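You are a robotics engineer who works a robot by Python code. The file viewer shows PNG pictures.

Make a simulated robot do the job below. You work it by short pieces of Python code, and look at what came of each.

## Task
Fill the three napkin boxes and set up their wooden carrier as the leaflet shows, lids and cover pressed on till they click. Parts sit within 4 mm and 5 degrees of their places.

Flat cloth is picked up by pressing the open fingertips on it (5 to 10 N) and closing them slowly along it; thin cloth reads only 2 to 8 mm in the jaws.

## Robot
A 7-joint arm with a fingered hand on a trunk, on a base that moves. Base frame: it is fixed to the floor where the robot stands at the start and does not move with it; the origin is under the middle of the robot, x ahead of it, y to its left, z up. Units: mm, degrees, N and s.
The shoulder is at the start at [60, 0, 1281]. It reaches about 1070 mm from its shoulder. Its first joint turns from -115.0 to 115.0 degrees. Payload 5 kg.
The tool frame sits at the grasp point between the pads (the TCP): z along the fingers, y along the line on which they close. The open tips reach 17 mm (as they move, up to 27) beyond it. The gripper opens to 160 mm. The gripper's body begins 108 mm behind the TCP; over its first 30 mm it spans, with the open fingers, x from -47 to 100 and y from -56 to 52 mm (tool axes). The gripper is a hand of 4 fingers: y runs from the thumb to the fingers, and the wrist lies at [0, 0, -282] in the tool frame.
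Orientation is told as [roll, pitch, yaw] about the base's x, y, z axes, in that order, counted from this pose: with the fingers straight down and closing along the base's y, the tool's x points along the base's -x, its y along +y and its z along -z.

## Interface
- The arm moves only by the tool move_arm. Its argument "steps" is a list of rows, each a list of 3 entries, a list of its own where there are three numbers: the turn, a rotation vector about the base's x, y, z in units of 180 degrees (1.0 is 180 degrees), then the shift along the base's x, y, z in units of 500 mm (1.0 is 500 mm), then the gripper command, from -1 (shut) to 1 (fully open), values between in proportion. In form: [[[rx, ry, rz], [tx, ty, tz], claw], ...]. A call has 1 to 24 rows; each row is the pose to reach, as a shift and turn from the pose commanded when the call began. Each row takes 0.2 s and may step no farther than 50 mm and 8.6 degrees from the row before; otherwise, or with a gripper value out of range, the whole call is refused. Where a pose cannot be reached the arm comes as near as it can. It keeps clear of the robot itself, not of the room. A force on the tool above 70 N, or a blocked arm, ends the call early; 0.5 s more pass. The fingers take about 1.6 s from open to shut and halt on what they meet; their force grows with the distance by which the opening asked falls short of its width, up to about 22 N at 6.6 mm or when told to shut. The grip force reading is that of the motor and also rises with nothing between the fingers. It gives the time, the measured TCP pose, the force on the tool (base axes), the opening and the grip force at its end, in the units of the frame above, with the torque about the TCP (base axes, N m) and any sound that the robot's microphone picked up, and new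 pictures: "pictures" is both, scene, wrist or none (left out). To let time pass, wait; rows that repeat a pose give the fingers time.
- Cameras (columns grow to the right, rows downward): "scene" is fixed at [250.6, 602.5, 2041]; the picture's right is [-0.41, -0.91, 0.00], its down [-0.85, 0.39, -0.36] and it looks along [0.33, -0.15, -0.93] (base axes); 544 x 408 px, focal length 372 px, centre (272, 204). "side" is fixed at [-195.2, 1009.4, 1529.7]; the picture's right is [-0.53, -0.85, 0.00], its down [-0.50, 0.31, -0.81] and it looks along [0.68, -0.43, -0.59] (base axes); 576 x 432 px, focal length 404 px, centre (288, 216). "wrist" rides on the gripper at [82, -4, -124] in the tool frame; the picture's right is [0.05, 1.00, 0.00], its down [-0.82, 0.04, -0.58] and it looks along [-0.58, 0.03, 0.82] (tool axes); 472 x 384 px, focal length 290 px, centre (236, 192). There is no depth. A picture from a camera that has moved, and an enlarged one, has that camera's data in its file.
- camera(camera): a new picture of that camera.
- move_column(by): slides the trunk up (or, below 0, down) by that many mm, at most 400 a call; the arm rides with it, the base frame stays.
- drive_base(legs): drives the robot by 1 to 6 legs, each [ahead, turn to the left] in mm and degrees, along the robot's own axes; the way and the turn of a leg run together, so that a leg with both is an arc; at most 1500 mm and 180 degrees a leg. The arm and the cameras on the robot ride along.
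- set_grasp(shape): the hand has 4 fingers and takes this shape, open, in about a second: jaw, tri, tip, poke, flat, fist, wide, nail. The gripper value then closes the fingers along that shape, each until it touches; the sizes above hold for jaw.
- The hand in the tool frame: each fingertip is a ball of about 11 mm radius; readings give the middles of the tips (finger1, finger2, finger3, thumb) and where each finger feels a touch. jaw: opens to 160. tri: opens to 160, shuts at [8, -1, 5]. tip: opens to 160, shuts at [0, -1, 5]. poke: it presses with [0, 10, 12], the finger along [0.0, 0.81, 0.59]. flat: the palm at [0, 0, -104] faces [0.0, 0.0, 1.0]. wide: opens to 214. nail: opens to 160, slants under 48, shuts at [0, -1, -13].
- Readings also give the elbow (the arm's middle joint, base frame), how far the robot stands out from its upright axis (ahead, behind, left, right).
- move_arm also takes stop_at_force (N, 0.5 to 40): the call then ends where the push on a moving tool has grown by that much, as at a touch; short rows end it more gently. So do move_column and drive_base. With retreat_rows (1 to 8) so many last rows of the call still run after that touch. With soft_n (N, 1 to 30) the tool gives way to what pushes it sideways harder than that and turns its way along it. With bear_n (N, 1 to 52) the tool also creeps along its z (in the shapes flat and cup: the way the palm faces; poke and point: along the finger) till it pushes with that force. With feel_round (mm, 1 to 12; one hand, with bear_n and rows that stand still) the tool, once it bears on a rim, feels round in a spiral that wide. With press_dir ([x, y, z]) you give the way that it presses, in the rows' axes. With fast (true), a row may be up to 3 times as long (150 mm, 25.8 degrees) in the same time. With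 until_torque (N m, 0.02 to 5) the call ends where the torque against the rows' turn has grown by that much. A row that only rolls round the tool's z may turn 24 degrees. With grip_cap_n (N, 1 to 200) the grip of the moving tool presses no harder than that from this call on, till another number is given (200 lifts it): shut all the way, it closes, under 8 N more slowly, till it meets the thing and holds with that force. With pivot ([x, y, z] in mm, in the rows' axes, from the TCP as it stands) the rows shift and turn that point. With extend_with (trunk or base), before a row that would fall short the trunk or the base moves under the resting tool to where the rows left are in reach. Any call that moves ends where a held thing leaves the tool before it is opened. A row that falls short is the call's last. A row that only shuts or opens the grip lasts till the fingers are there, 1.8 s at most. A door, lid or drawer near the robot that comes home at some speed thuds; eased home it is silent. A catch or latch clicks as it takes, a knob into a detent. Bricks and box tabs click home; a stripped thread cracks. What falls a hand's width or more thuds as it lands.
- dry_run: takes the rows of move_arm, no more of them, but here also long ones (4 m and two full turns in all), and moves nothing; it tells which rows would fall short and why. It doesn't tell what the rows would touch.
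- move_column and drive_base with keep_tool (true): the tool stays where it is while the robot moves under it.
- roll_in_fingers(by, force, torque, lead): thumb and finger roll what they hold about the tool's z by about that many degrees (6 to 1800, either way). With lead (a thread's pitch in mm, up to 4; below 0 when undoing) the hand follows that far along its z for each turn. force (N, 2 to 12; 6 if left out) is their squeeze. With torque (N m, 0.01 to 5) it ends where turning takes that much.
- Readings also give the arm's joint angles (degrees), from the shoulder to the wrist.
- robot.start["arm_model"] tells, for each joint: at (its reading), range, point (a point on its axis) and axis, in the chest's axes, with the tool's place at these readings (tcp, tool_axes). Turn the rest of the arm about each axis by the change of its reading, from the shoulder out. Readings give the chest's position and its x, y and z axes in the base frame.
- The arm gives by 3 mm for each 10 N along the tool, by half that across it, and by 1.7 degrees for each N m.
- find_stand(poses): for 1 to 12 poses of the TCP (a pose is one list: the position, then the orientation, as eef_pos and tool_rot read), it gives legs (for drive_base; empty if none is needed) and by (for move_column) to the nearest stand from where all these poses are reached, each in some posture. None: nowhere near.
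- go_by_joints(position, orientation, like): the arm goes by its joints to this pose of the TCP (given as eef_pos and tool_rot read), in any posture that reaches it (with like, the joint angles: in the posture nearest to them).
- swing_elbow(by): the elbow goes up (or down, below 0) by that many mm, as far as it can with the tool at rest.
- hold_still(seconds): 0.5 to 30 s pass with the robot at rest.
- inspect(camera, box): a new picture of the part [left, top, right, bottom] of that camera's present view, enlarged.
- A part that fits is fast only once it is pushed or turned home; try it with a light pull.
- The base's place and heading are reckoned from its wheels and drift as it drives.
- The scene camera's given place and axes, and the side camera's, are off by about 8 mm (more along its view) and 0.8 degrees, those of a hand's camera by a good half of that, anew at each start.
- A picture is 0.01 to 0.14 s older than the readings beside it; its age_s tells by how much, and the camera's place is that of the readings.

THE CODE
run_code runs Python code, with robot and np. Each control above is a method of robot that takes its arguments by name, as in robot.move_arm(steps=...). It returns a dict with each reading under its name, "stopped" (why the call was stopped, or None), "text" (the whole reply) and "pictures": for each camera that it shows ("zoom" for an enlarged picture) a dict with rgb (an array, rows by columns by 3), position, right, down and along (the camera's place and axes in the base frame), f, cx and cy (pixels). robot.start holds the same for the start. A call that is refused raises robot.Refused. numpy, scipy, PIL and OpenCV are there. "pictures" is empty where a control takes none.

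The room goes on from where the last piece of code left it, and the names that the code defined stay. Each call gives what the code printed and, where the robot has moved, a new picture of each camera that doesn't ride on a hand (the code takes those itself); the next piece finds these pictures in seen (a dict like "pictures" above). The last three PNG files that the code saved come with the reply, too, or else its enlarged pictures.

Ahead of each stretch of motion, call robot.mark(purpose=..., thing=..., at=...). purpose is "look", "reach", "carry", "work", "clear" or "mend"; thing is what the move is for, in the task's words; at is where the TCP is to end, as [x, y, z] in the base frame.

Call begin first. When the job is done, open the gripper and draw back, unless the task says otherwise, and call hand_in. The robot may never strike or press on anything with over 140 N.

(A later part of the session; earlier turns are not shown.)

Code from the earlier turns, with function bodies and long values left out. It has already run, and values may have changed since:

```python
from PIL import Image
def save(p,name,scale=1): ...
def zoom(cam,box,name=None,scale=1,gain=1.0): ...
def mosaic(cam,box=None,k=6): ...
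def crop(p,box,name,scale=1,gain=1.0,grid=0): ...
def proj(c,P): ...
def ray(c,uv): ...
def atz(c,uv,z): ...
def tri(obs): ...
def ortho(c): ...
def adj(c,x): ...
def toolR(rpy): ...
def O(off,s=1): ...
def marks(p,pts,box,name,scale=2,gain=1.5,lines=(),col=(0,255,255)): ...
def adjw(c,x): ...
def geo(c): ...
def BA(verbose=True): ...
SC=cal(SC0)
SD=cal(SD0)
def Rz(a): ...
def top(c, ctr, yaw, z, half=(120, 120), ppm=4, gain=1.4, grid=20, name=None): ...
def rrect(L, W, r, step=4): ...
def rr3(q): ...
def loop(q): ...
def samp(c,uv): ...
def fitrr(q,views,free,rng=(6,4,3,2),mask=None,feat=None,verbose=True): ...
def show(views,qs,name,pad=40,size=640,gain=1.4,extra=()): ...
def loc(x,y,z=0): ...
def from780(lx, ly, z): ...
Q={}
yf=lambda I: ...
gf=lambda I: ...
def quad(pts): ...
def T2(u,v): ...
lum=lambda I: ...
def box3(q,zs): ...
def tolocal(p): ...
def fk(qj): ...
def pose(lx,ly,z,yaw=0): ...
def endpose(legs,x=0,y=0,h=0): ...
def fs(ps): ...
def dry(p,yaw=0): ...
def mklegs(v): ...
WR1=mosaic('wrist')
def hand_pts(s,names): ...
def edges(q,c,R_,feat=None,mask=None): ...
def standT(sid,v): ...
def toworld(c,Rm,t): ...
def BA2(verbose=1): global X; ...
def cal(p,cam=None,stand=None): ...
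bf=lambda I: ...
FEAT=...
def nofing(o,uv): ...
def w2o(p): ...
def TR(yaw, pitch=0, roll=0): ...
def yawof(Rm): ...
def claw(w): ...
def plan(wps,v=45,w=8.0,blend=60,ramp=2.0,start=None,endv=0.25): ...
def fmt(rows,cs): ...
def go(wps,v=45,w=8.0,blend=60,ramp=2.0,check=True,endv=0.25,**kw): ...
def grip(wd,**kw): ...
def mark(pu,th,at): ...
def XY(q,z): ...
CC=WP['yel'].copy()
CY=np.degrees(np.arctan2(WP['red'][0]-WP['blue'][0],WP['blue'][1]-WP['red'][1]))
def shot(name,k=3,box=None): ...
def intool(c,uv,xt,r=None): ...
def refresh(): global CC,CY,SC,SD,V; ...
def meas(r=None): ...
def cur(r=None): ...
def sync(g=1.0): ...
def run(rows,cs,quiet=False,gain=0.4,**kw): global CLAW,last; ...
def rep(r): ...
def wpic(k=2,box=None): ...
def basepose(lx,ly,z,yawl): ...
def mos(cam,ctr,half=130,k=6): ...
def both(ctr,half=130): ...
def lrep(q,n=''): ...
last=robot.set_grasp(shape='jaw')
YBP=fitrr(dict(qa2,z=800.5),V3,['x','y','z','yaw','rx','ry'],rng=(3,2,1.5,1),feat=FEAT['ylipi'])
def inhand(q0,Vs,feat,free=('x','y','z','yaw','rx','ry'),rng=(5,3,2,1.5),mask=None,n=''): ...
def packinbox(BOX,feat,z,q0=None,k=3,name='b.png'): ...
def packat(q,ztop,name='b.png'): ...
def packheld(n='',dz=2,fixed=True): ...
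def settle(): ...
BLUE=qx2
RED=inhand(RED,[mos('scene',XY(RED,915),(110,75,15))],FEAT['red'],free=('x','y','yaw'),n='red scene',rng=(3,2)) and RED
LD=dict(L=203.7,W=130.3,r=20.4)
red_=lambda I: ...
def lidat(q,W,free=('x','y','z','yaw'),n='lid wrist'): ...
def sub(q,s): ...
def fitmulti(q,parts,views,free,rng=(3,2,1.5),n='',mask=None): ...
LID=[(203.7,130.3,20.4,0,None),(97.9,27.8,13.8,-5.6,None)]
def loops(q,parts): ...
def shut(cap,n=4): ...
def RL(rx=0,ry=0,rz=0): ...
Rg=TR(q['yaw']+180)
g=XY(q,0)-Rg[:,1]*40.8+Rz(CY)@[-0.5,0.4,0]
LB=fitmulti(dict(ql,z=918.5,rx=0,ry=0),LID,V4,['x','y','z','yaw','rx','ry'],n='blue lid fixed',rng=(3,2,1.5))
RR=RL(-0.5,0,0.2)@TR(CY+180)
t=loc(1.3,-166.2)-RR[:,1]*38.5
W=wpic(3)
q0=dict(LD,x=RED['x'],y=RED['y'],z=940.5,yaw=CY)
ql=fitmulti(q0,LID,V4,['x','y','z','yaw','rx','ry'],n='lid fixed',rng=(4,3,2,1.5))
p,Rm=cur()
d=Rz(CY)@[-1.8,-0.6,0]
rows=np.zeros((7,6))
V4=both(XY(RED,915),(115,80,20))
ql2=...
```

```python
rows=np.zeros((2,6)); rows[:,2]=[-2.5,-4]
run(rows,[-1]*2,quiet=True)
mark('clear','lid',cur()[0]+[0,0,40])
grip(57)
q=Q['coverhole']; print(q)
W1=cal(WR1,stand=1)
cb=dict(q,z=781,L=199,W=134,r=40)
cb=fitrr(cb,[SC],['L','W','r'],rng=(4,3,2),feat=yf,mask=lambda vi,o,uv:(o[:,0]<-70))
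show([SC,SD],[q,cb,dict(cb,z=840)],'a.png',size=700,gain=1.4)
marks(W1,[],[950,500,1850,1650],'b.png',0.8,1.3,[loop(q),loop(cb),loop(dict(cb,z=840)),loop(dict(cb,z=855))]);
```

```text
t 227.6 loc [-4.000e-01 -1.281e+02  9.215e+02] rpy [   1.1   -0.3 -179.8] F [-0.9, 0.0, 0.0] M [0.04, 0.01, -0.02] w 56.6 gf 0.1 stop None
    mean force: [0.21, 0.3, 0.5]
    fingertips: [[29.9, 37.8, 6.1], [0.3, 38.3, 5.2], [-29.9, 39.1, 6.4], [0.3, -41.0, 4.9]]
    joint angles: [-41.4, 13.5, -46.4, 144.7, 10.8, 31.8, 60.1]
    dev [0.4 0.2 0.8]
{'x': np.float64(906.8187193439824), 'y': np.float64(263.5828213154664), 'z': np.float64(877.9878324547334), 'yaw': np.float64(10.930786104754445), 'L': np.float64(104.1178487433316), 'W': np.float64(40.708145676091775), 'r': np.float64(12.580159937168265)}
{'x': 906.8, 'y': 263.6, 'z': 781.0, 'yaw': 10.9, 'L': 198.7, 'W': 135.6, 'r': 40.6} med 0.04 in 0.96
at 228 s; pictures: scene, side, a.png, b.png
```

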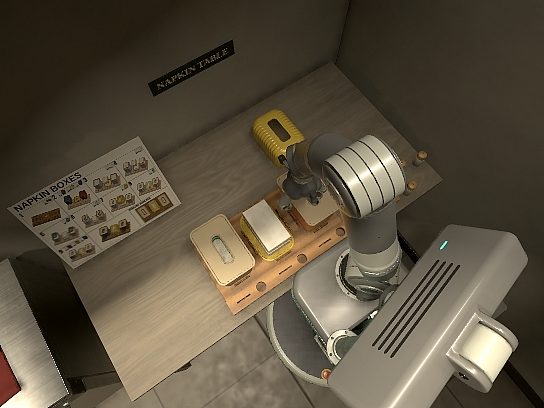

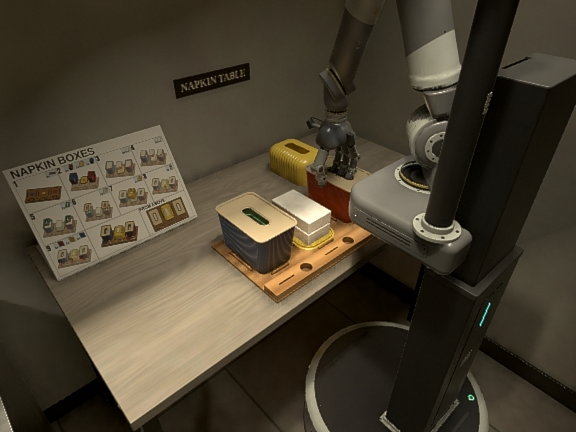

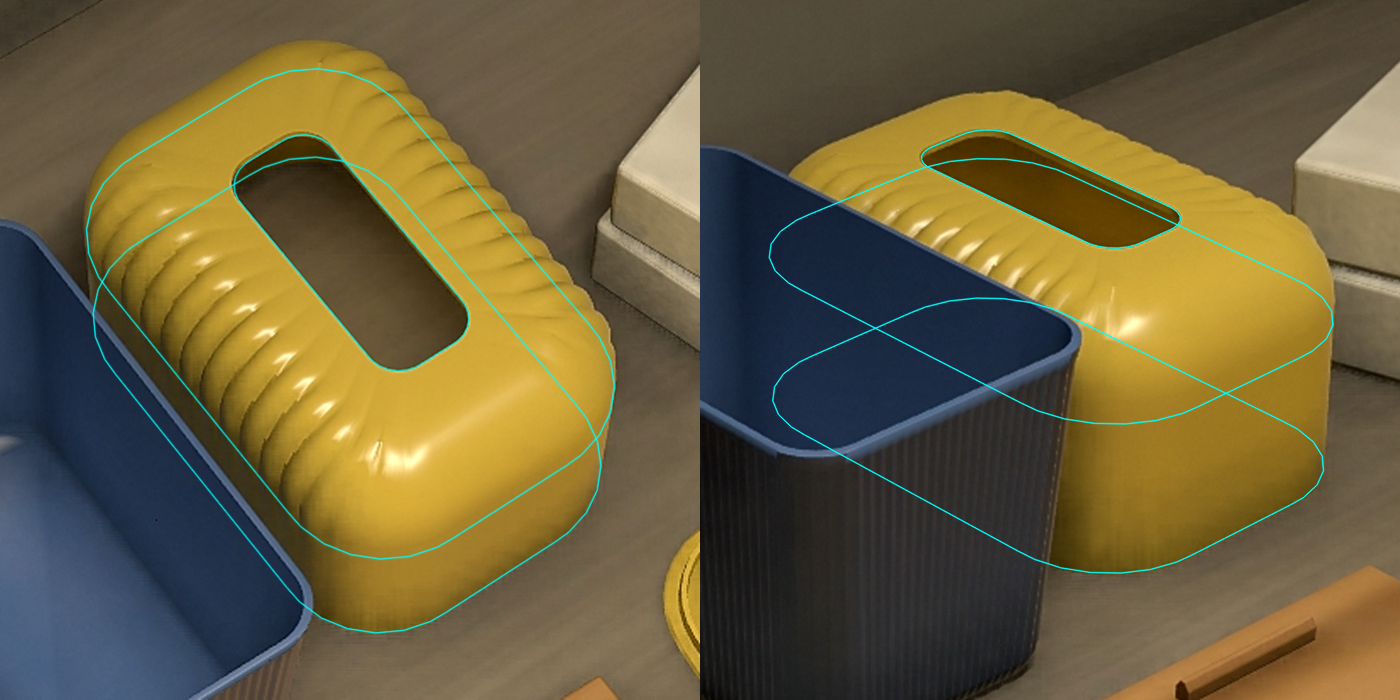

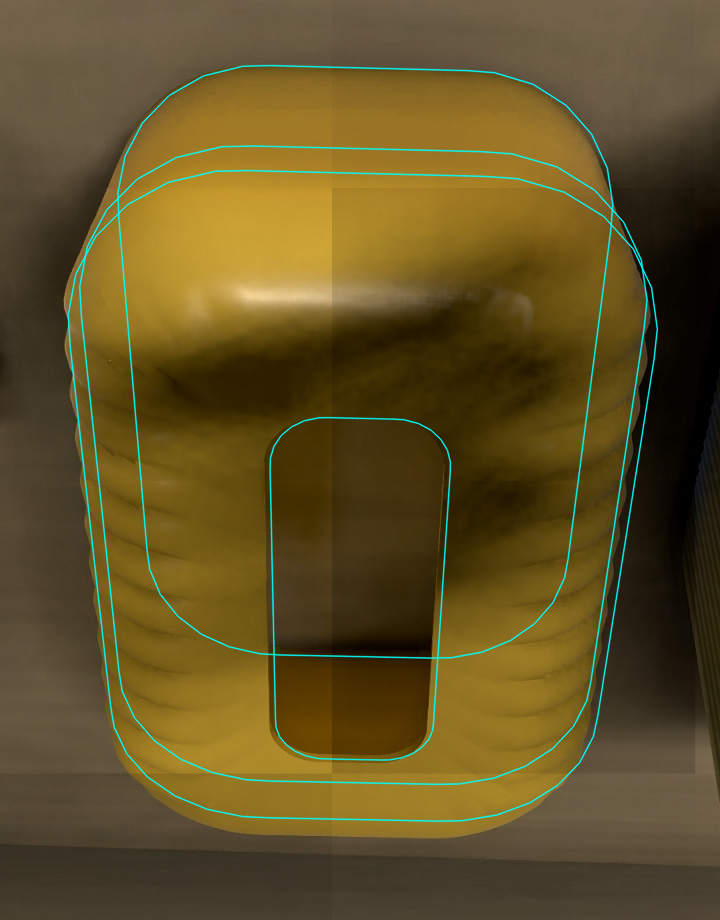

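```python
sc=cal(mosaic('scene',None,2)); sd=cal(mosaic('side',None,2))
Image.fromarray(np.clip(sc['rgb']*1.3,0,255).astype(np.uint8)).save('a.png')
Image.fromarray(np.clip(sd['rgb']*1.3,0,255).astype(np.uint8)).save('b.png')
V=both([906.8,263.6,830],140)
show(V,[Q['coverhole'],cb],'c.png',pad=40,size=800)
```

```text
at 228 s; pictures: a.png, b.png, c.png
```

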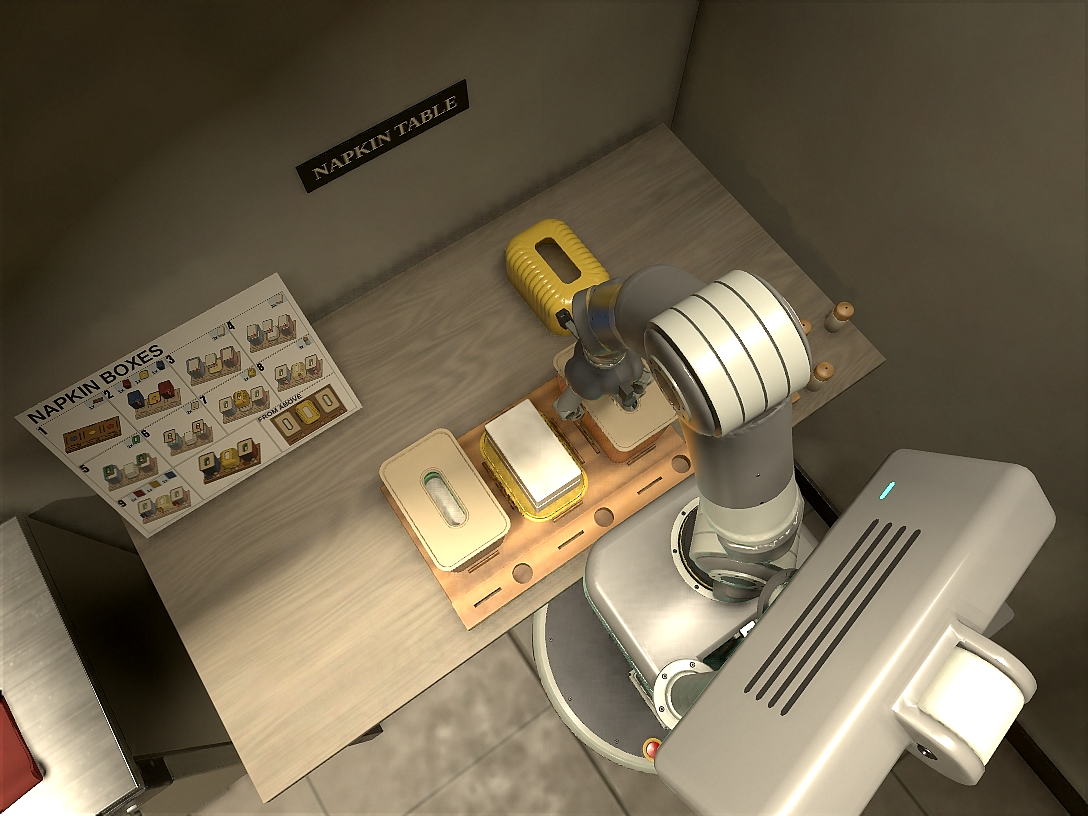

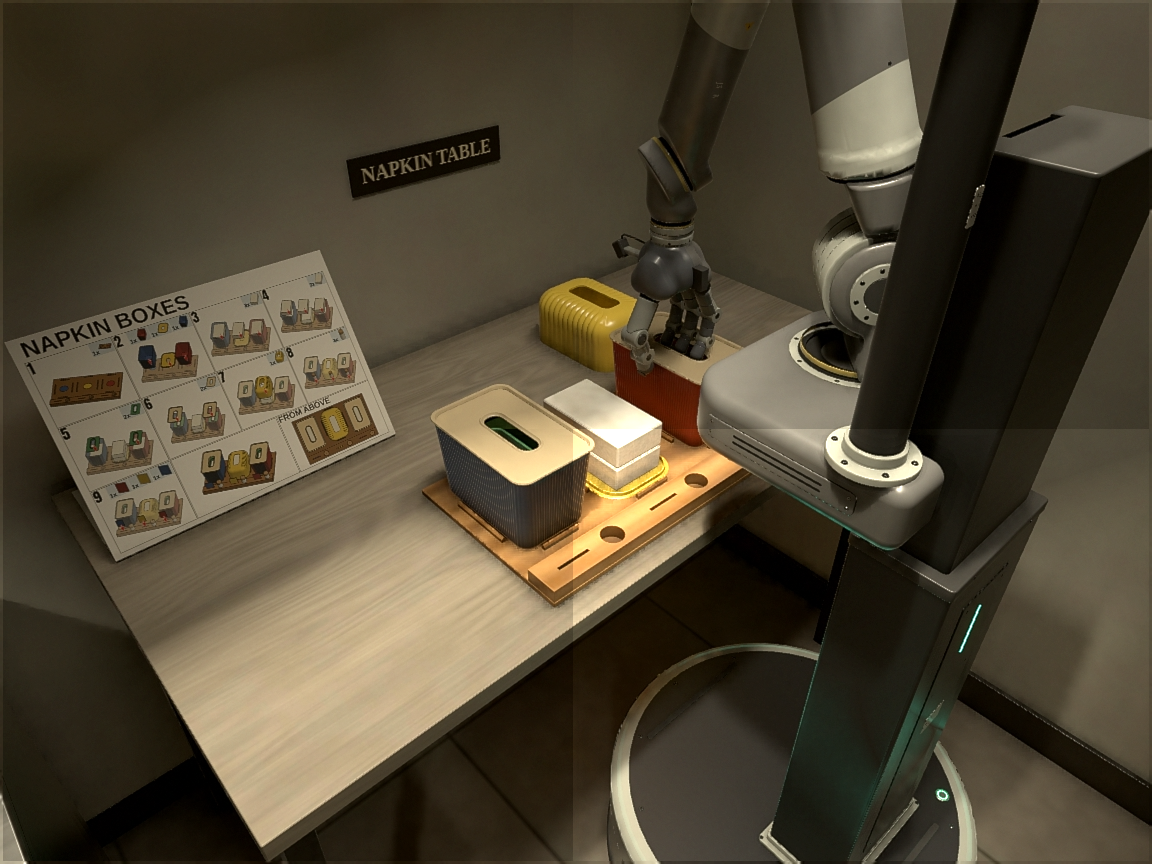

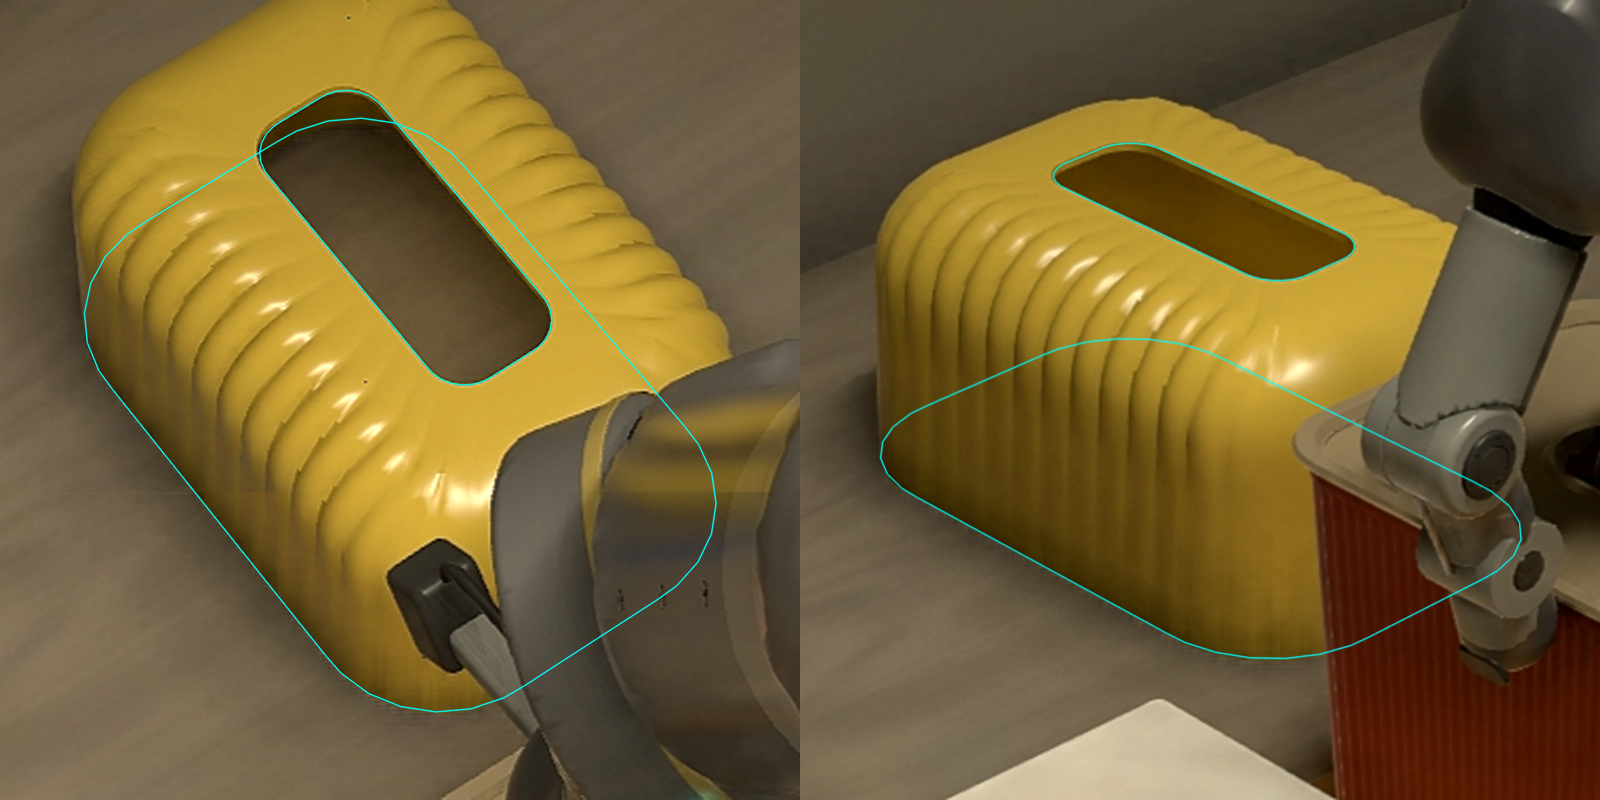

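```python
qc=Q['coverhole']; Cc=XY(qc,0); Rc=TR(qc['yaw']+180)
print(tolocal(XY(qc,878)), tolocal(cur()[0]))
off=Rz(qc['yaw'])@np.array([0,-1.5,0])
PG=Cc+off+[0,0,848]
p0,R_=cur()
mark('reach','yellow cover',PG)
r=go([(p0+[0,0,54],R_,57),(loc(200,-232,968),Rc,160),(PG+[0,0,85],Rc,160),(PG+[0,0,52],Rc,160)],blend=[28,60,30,10],grip_cap_n=15)
W=wpic(2)
q=inhand(Q['coverhole'],[W],FEAT['coverhole'],free=('x','y','yaw'),n='cover hole (wrist)')
marks(W,[],[0,0,944,768],'a.png',1,1.4,[loop(Q['coverhole']),loop(cb)]); print(last['fingertips'] if 'fingertips' in last else last.keys())
```

```text
[ 271.05066657 -239.06077893  878.        ] [-7.93837398e-01 -1.28305640e+02  9.20675669e+02]
t 230.4 loc [ 271.5 -242.3  899.1] rpy [ 2.000e-01 -1.000e-01 -1.786e+02] F [-0.5, 0.5, 0.8] M [-0.01, -0.01, 0.01] w 159.8 gf 0.0 stop None
    fingertips: [[29.9, 91.0, 5.8], [0.2, 91.1, 6.9], [-29.8, 90.2, 6.5], [0.0, -92.9, 4.1]]
    joint angles: [-12.2, 47.3, -35.3, 92.9, 17.2, 59.4, 36.5]
    dev [ 0.5 -1.7 -0.9]
{'rx': 0.0, 'ry': 0.0, 'x': 906.5, 'y': 262.9, 'z': 878.0, 'yaw': 11.0, 'L': 104.1, 'W': 40.7, 'r': 12.6} med 0.05 in 0.99
cover hole (wrist) local [ 270.6 -239.7  878. ] yaw 1.23 tilt 0 0
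[[29.9, 91.0, 5.8], [0.2, 91.1, 6.9], [-29.8, 90.2, 6.5], [0.0, -92.9, 4.1]]
at 230 s; pictures: scene, side, a.png
```

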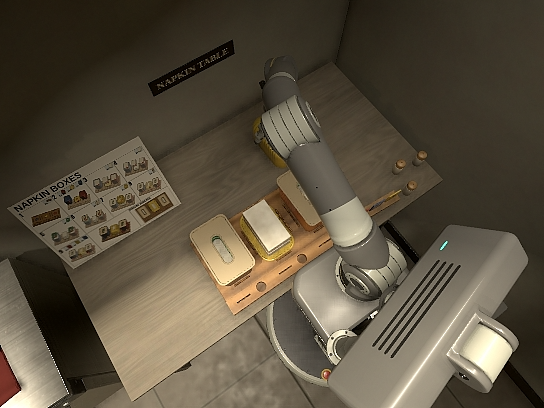

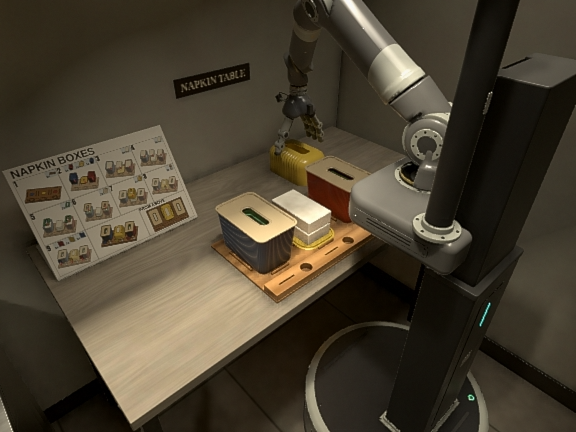

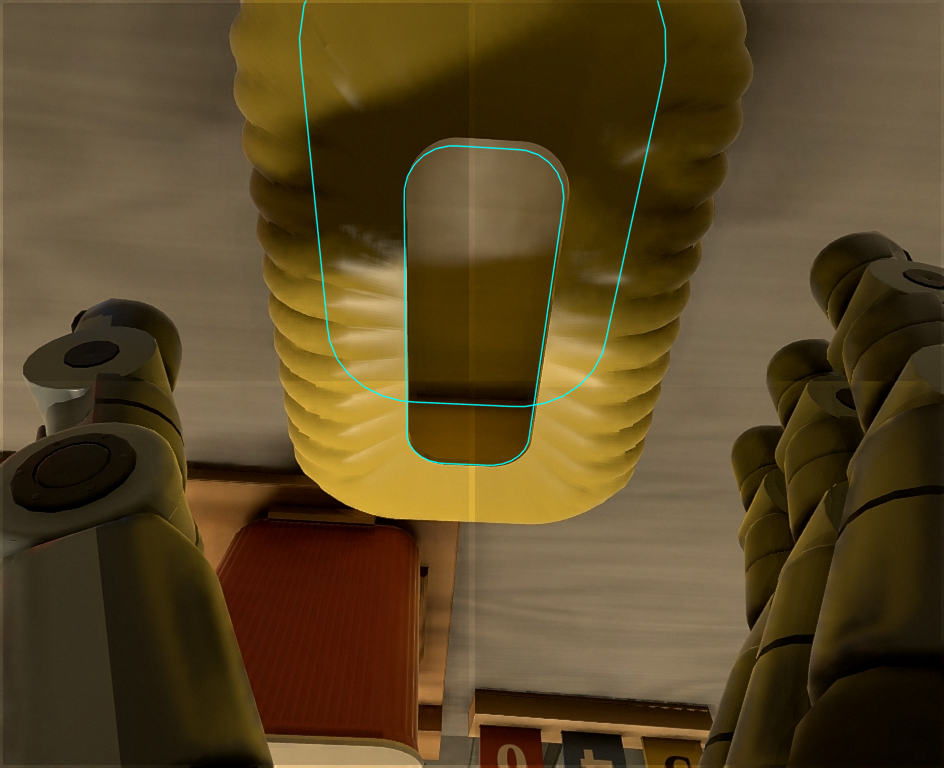

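```python
PG=XY(q,847)+Rz(q['yaw'])@np.array([0,-1.3,0]); Rc=TR(q['yaw']+180-0.2)
r=go([(PG,Rc,152)],v=30,ramp=1.0)
r=shut(16,3)
W=wpic(2); Vs=mos('side',XY(q,860),140)
qh=inhand(q,[W,Vs],FEAT['coverhole'],free=('x','y','yaw'),n='cover hole')
marks(W,[],[0,0,944,768],'a.png',1,1.4,[loop(qh)]); Image.fromarray(np.clip(Vs['rgb']*1.5,0,255).astype(np.uint8)).save('b.png')
```

```text
t 231.7 loc [ 269.7 -240.7  845.8] rpy [   0.2    0.  -178.8] F [-0.3, 0.8, -0.4] M [-0.03, 0.02, 0.0] w 152.9 gf 0.0 stop None
    fingertips: [[30.3, 81.4, 9.2], [0.0, 82.3, 8.5], [-29.9, 80.5, 9.0], [-0.6, -78.5, 7.9]]
    joint angles: [-11.1, 52.2, -33.5, 93.0, 22.7, 54.0, 35.6]
    dev [-0.9  0.3 -1.2]
t 233.4 loc [ 269.8 -240.4  845.9] rpy [ 1.000e-01  0.000e+00 -1.788e+02] F [0.9, 0.9, 0.4] M [0.04, 0.02, -0.04] w 129.8 gf 16.1 stop None
    mean force: [-0.07, 0.01, 0.05]
    fingertips: [[29.9, 74.2, 5.7], [-0.1, 73.5, 6.7], [-29.7, 74.1, 6.2], [0.7, -79.7, 5.9]]
    touch: [[30.0, 66.4, 5.8], [0.0, 66.1, 7.4], [-30.2, 66.2, 5.8], [0.6, -68.7, 1.6]]
    joint angles: [-11.0, 52.2, -33.4, 93.0, 22.7, 54.0, 35.5]
    dev [-0.6  0.6 -0.9]
{'rx': 0.0, 'ry': 0.0, 'x': 906.1, 'y': 264.8, 'z': 878.0, 'yaw': 11.1, 'L': 104.1, 'W': 40.7, 'r': 12.6} med 0.22 in 0.79
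cover hole local [ 270.5 -237.7  878. ] yaw 1.38 tilt 0 0
at 233 s; pictures: scene, side, a.png
```

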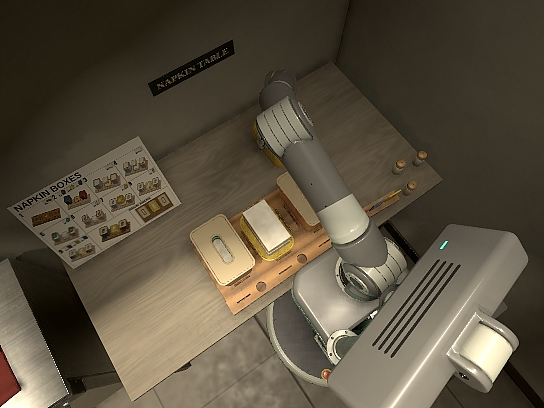

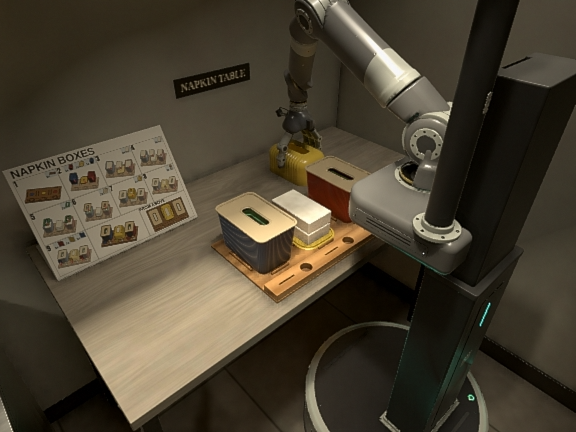

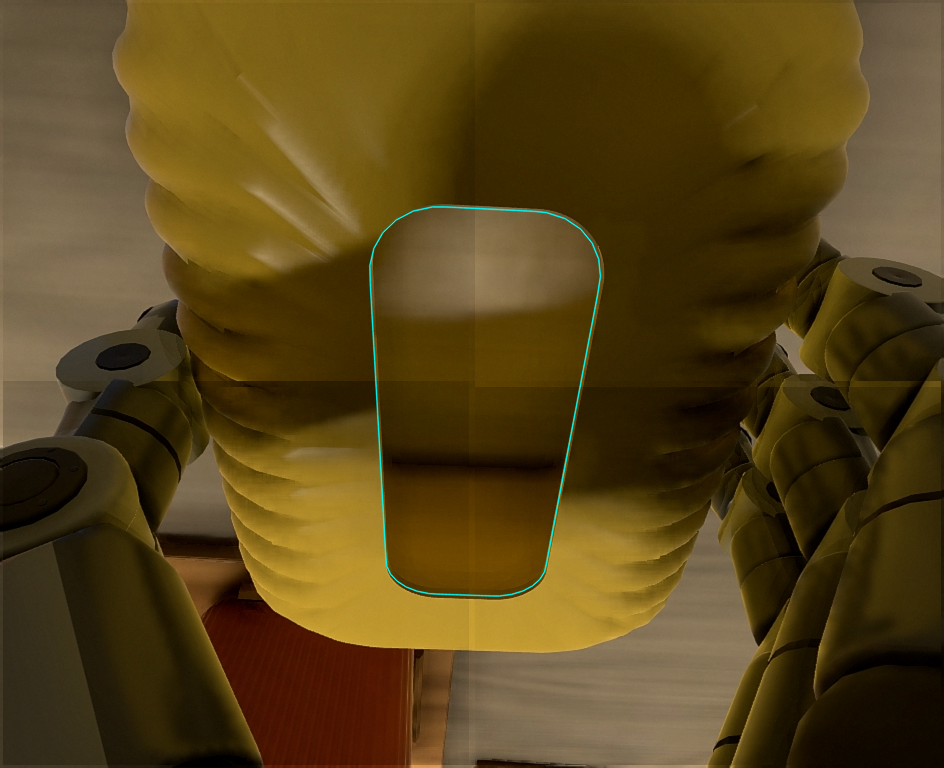

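```python
p,Rm=meas()
Vh=mos('side',p+[0,0,40],(60,130,90))
print(Vh['rgb'].shape)
Ls=[]
for y in (-100,-95,-90,90,95,100):
    x=0 if y<0 else 30
    Ls.append(np.array([p+Rm@[x,y,z] for z in (20,-110)]))
for z in (0,-25,-50,-75,-100):
    Ls.append(np.array([p+Rm@[0,y,z] for y in (-105,-85)]))
H_,W_=Vh['rgb'].shape[:2]
marks(Vh,[],[0,0,W_,H_],'c.png',2,1.8,Ls);
```

```text
(2592, 3456, 3)
at 233 s; pictures: 1498_zoom.png, 1499_zoom.png
```

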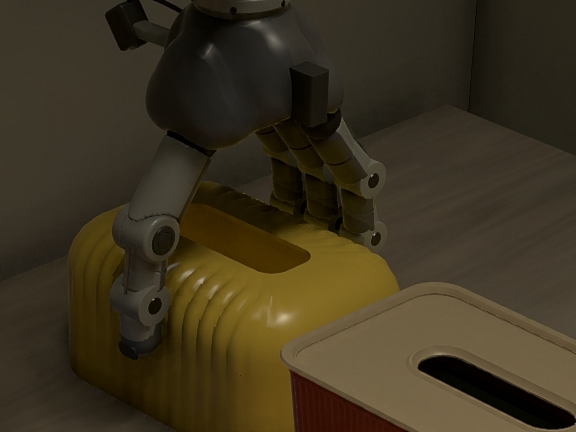

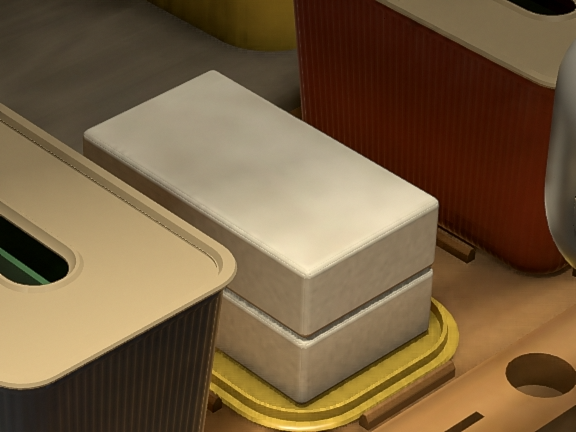

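```python
uv=proj(Vh,np.array([p+Rm@[0,0,-45]]))[0]; b=[int(uv[0]-200),int(uv[1]-170),int(uv[0]+200),int(uv[1]+170)]; print(b)
marks(Vh,[],b,'c.png',3,2.0,[]);
```

```text
[1585, 700, 1985, 1040]
at 233 s; pictures: c.png
```

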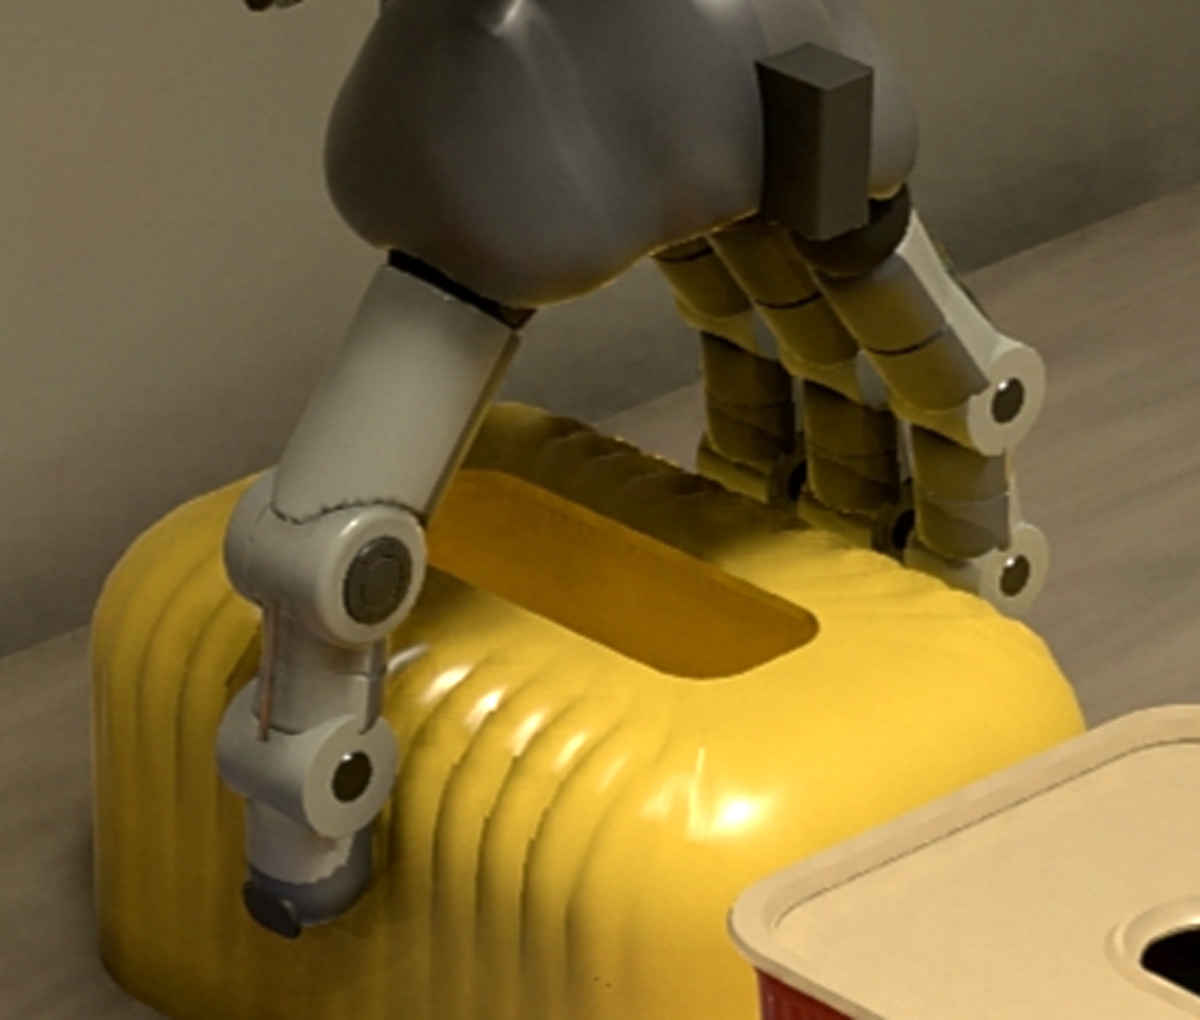

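```python
for n,u,x in [('th mid',(377,580),-13),('th dist',(351,775),-12),('f3 mid',(1006,399),-41),('f3 dist',(1013,575),-41),('th mid edge',(313,590),-12),('f3 mid edge',(1045,390),-41),('f3 dist edge',(1049,560),-41)]:
    print(n,intool(Vh,np.array([[b[0]+u[0]/3,b[1]+u[1]/3]]),x,last).round(1))
for n,u,x in [('th dist',(122,356),12),('th dist edge',(57,372),12),('th mid',(22,487),13),('f1 dist',(897,275),41)]:
    print('wrist',n,intool(W,np.array([u]),x,last).round(1))
print(LB); print(LID); print(BLUE); print(RED)
V=both(loc(0,0,860),(130,260,80))
a=top(V[0],CC,CY,919,half=(130,260),ppm=3,name='a.png'); a=top(V[1],CC,CY,919,half=(130,260),ppm=3,name='b.png')
```

```text
th mid [-13.  -73.3 -59.3]
th dist [-12.  -79.4 -19.3]
f3 mid [-41.   73.4 -60. ]
f3 dist [-41.   78.4 -19.5]
th mid edge [-12.  -89.1 -62.2]
f3 mid edge [-41.   85.1 -58.3]
f3 dist edge [-41.   89.3 -19.2]
wrist th dist [ 12.  -80.5 -19.7]
wrist th dist edge [ 12.  -90.4 -26.8]
wrist th mid [ 13.  -76.  -60.3]
wrist f1 dist [ 41.   77.2 -22.1]
{'rx': np.float64(0.16436591390355174), 'ry': np.float64(0.07705777790021469), 'L': 203.7, 'W': 130.3, 'r': 20.4, 'x': np.float64(571.800208310095), 'y': np.float64(616.4904706718169), 'z': np.float64(919.0280476729463), 'yaw': np.float64(9.696009405142664)}
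[(203.7, 130.3, 20.4, 0, None), (97.9, 27.8, 13.8, -5.6, None)]
{'rx': 0, 'ry': 0, 'x': np.float64(573.380646790393), 'y': np.float64(613.7060711968978), 'z': np.float64(915.2084967690729), 'yaw': np.float64(9.752264249918351), 'L': np.float64(199.6700823986721), 'W': np.float64(125.83837651295885), 'r': np.float64(20.60939276228219)}
{'rx': 0, 'ry': 0, 'x': np.float64(628.6728510137566), 'y': np.float64(289.7597549231933), 'z': np.float64(915.3303707413672), 'yaw': np.float64(9.576920496933708), 'L': np.float64(200.26500105349876), 'W': np.float64(125.79857616732927), 'r': np.float64(20.447667191287703)}
at 233 s; pictures: a.png, b.png
```

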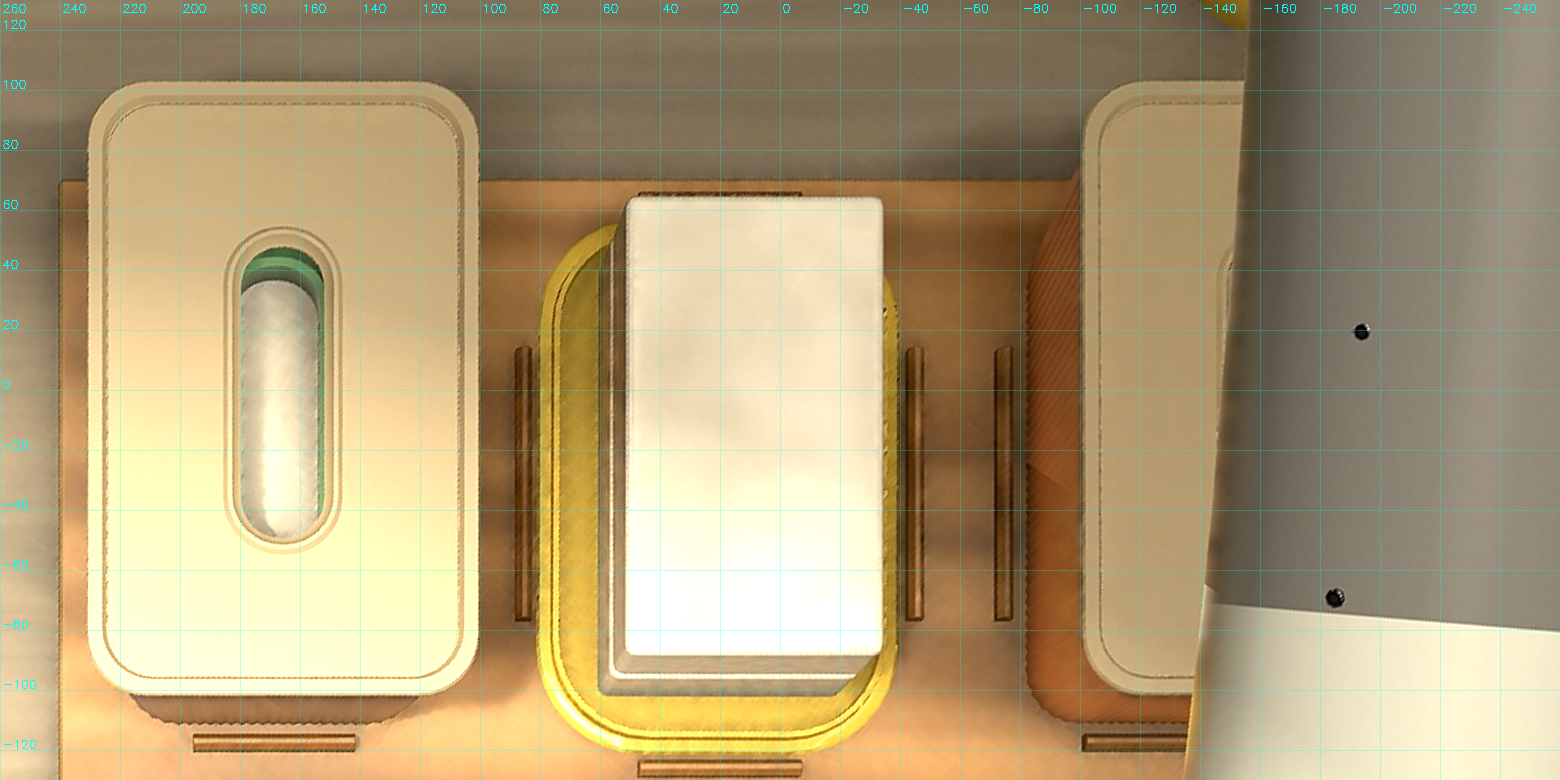

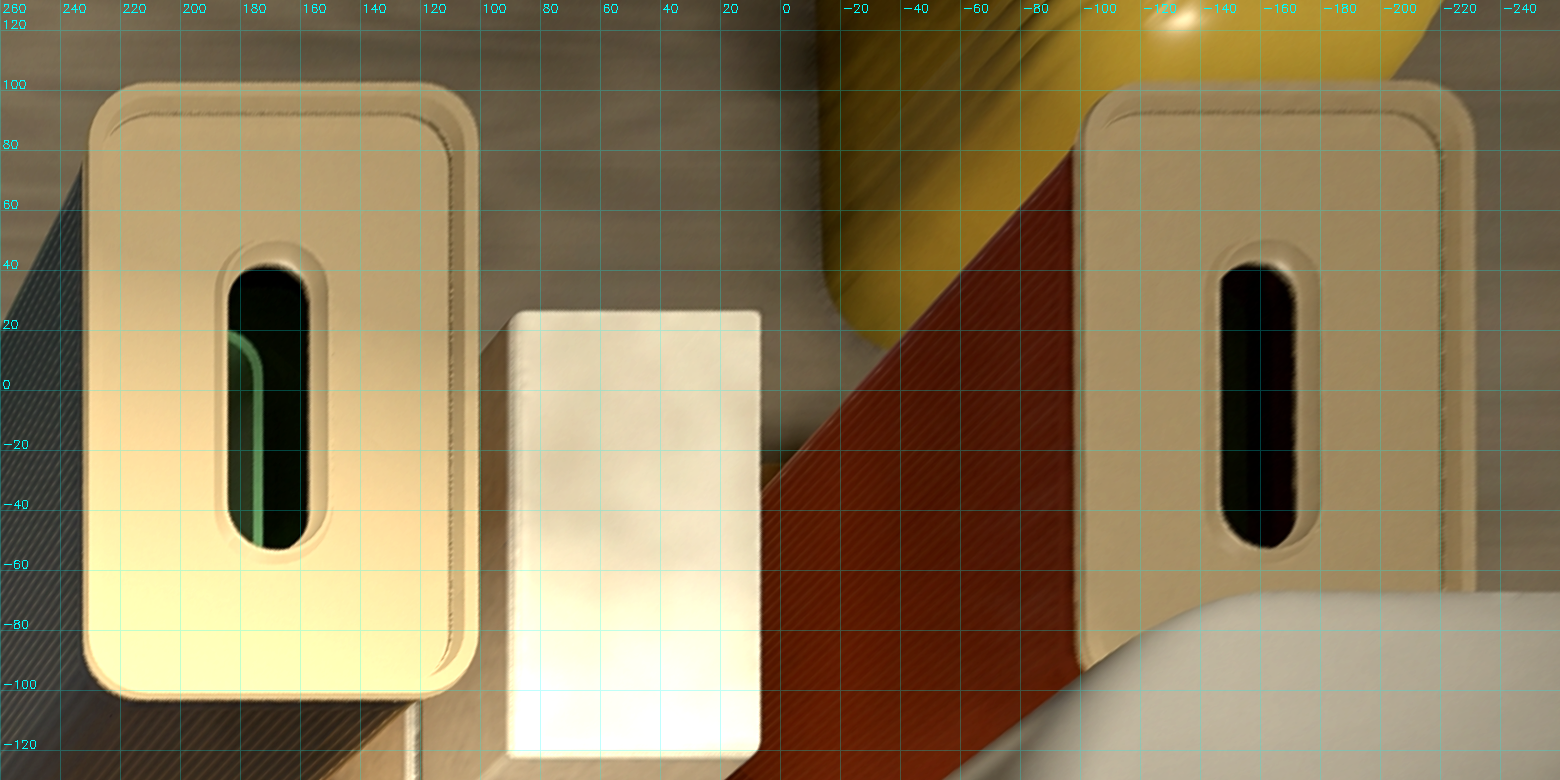

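```python
p,Rm=meas()
CH_T=Rm.T@(XY(qh,878)-p); dyaw=qh['yaw']-yawof(Rm); print(CH_T,dyaw)
Rt=TR(YBP['yaw']-dyaw)
PT=XY(YBP,893)-Rt@CH_T; print(tolocal(PT))
mark('carry','yellow cover',PT)
p0,_=cur()
H1=PT.copy(); H1[2]=1008; H2=PT.copy(); H2[2]=956
r=go([(p0+[0,0,50],None,None),(loc(237,-197,1008),None,None),(H1,Rt,None),(H2,Rt,None)],v=42,blend=[30,50,28,10])
W=wpic(2); V=both(XY(YBP,900),(130,120,110))
p,Rm=meas(); c=p+Rm@CH_T
q0=dict(qh,x=c[0],y=c[1],z=c[2],yaw=yawof(Rm)+dyaw)
lrep(q0,'expected')
q1=inhand(q0,[W],FEAT['coverhole'],free=('x','y','z','yaw','rx','ry'),n='wrist')
cb0=dict(cb,x=c[0],y=c[1],z=c[2]-97,yaw=q0['yaw'])
show(V,[q0,cb0,YBP],'a.png',pad=60,size=800); marks(W,[],[0,0,944,768],'b.png',1,1.4,[loop(q0),loop(YBP)]);
```

```text
[  0.75143368  -2.57961012 -32.10455116] 180.19788203602943
[ -1.30808377  -1.93807192 860.89544884]
t 236.9 loc [ -1.7  -1.2 954.9] rpy [1.000e-01 0.000e+00 1.793e+02] F [0.3, 0.8, -0.7] M [-0.02, 0.02, 0.0] w 128.8 gf 15.7 stop None
    fingertips: [[29.9, 74.2, 5.7], [-0.1, 73.5, 6.7], [-29.7, 74.1, 6.2], [0.7, -79.7, 5.9]]
    touch: [[29.5, 65.8, 6.0], [0.1, 65.4, 6.9], [-29.7, 66.1, 6.7], [0.4, -68.5, 0.2]]
    joint angles: [-60.3, 7.6, -42.6, 141.8, -0.3, 38.2, 90.2]
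    dev [-0.4  0.7 -1.1]
expected local [-9.00e-01  1.40e+00  9.87e+02] yaw -0.52 tilt 0 0
{'rx': -0.2, 'ry': 6.5, 'x': 601.9, 'y': 455.5, 'z': 984.0, 'yaw': 9.8, 'L': 104.1, 'W': 40.7, 'r': 12.6} med 0.07 in 0.94
wrist local [  3.2   1.8 984. ] yaw 0.03 tilt -0.2 6.5
at 237 s; pictures: scene, side, a.png, b.png
```

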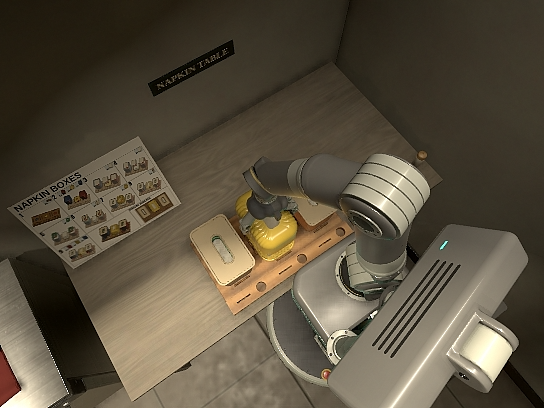

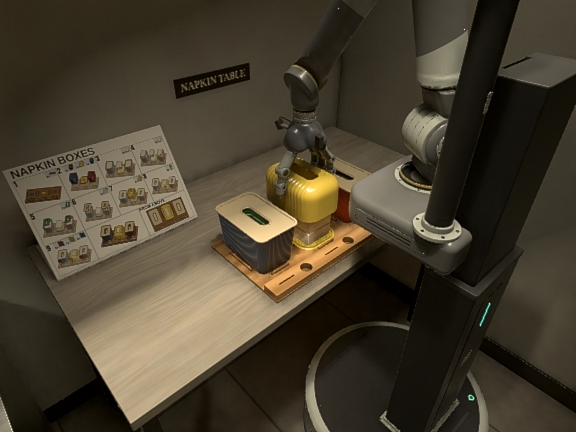

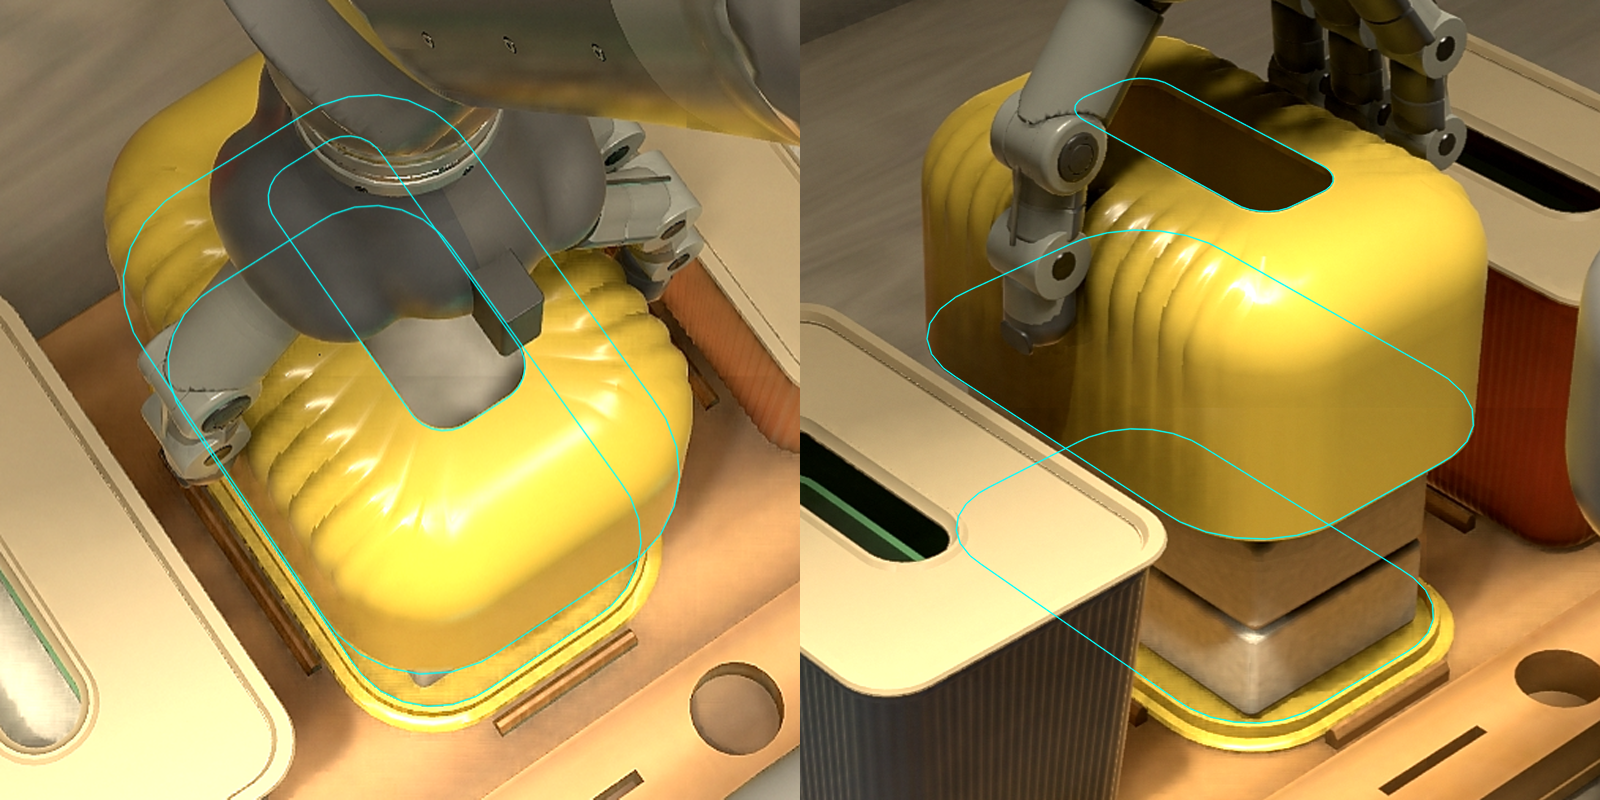

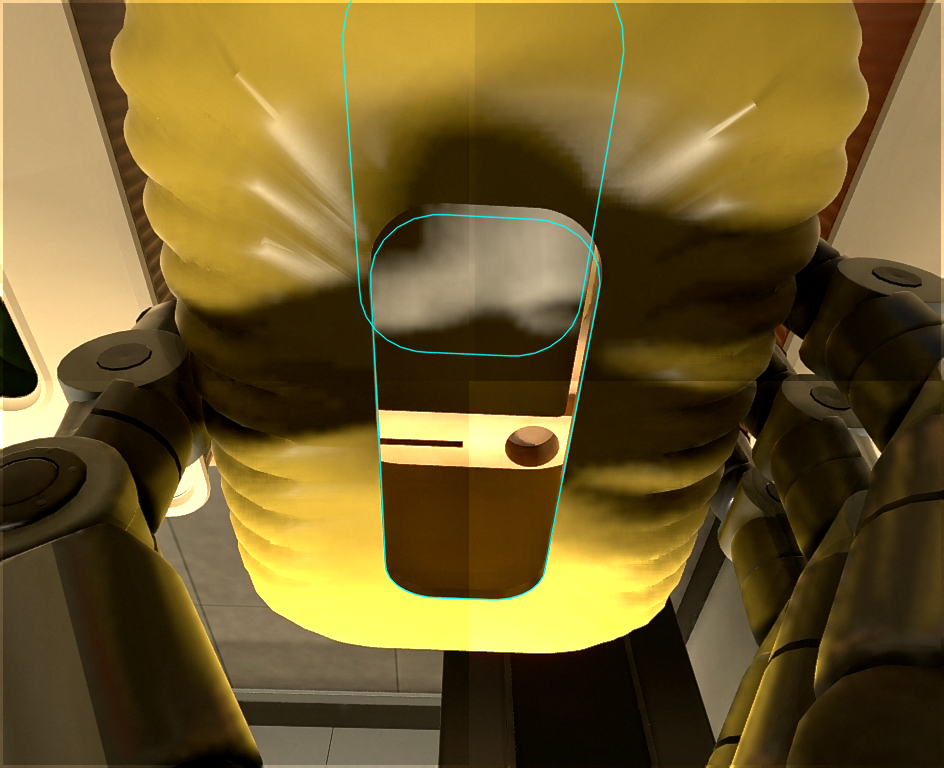

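```python
parts=[(104.1,40.7,12.6,0,FEAT['coverhole']),(198.7,135.6,40.6,-97.0,None)]
def cmask(o,uv): return o[:,0]<20
q2=fitmulti(q0,parts,V,['x','y','z','yaw'],rng=(2,1.5),n='fixed',mask=cmask)
p,Rm=meas(); pc,Rc_=cur()
T=pc+np.r_[YBP['x']-q2['x'],YBP['y']-q2['y'],905-q2['z']]-(pc-p)*0.5
Rt2=Rz(YBP['yaw']-q2['yaw'])@Rc_
print(tolocal(T))
r=go([(T,Rt2,None)],v=22,ramp=1.0)
V=both(XY(YBP,860),(130,120,110))
p,Rm=meas(); c=p+Rm@CH_T
q0=dict(qh,x=c[0],y=c[1],z=c[2],yaw=yawof(Rm)+dyaw); lrep(q0,'expected')
q2=fitmulti(q0,parts,V,['x','y','z','yaw'],rng=(2,1.5),n='fixed',mask=cmask); lrep(YBP,'base')
FL=dict(YBP,L=198.5,W=133.6,r=40,z=794.7)
show(V,[q2,sub(q2,parts[1]),FL],'a.png',pad=40,size=800);
```

```text
fixed (med 0.13 in 0.83) local [-3.000e-01  9.000e-01  9.862e+02] yaw -0.5 tilt 0 0
[ -1.7180622   -1.77097831 874.13831111]
t 238.3 loc [ -1.2  -2.3 873.8] rpy [0.000e+00 1.000e-01 1.794e+02] F [0.5, -0.4, -1.9] M [-0.02, 0.01, 0.01] w 128.8 gf 16.0 stop None
    fingertips: [[29.9, 74.2, 5.7], [-0.1, 73.5, 6.7], [-29.7, 74.1, 6.2], [0.7, -79.7, 5.9]]
    touch: [[30.5, 65.3, 6.5], [0.3, 66.2, 6.6], [-30.3, 66.2, 6.5], [0.1, -68.8, 0.3]]
    joint angles: [-48.8, 22.1, -31.3, 143.1, 27.2, 24.2, 71.8]
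    dev [ 0.5 -0.5 -0.3]
expected local [-5.000e-01  3.000e-01  9.059e+02] yaw -0.42 tilt 0 0
fixed (med 0.12 in 0.93) local [-5.000e-01  8.000e-01  9.057e+02] yaw -0.37 tilt 0 0
base local [-5.000e-01  6.000e-01  8.002e+02] yaw -0.3 tilt -0.0 0.0
at 238 s; pictures: scene, side, a.png
```

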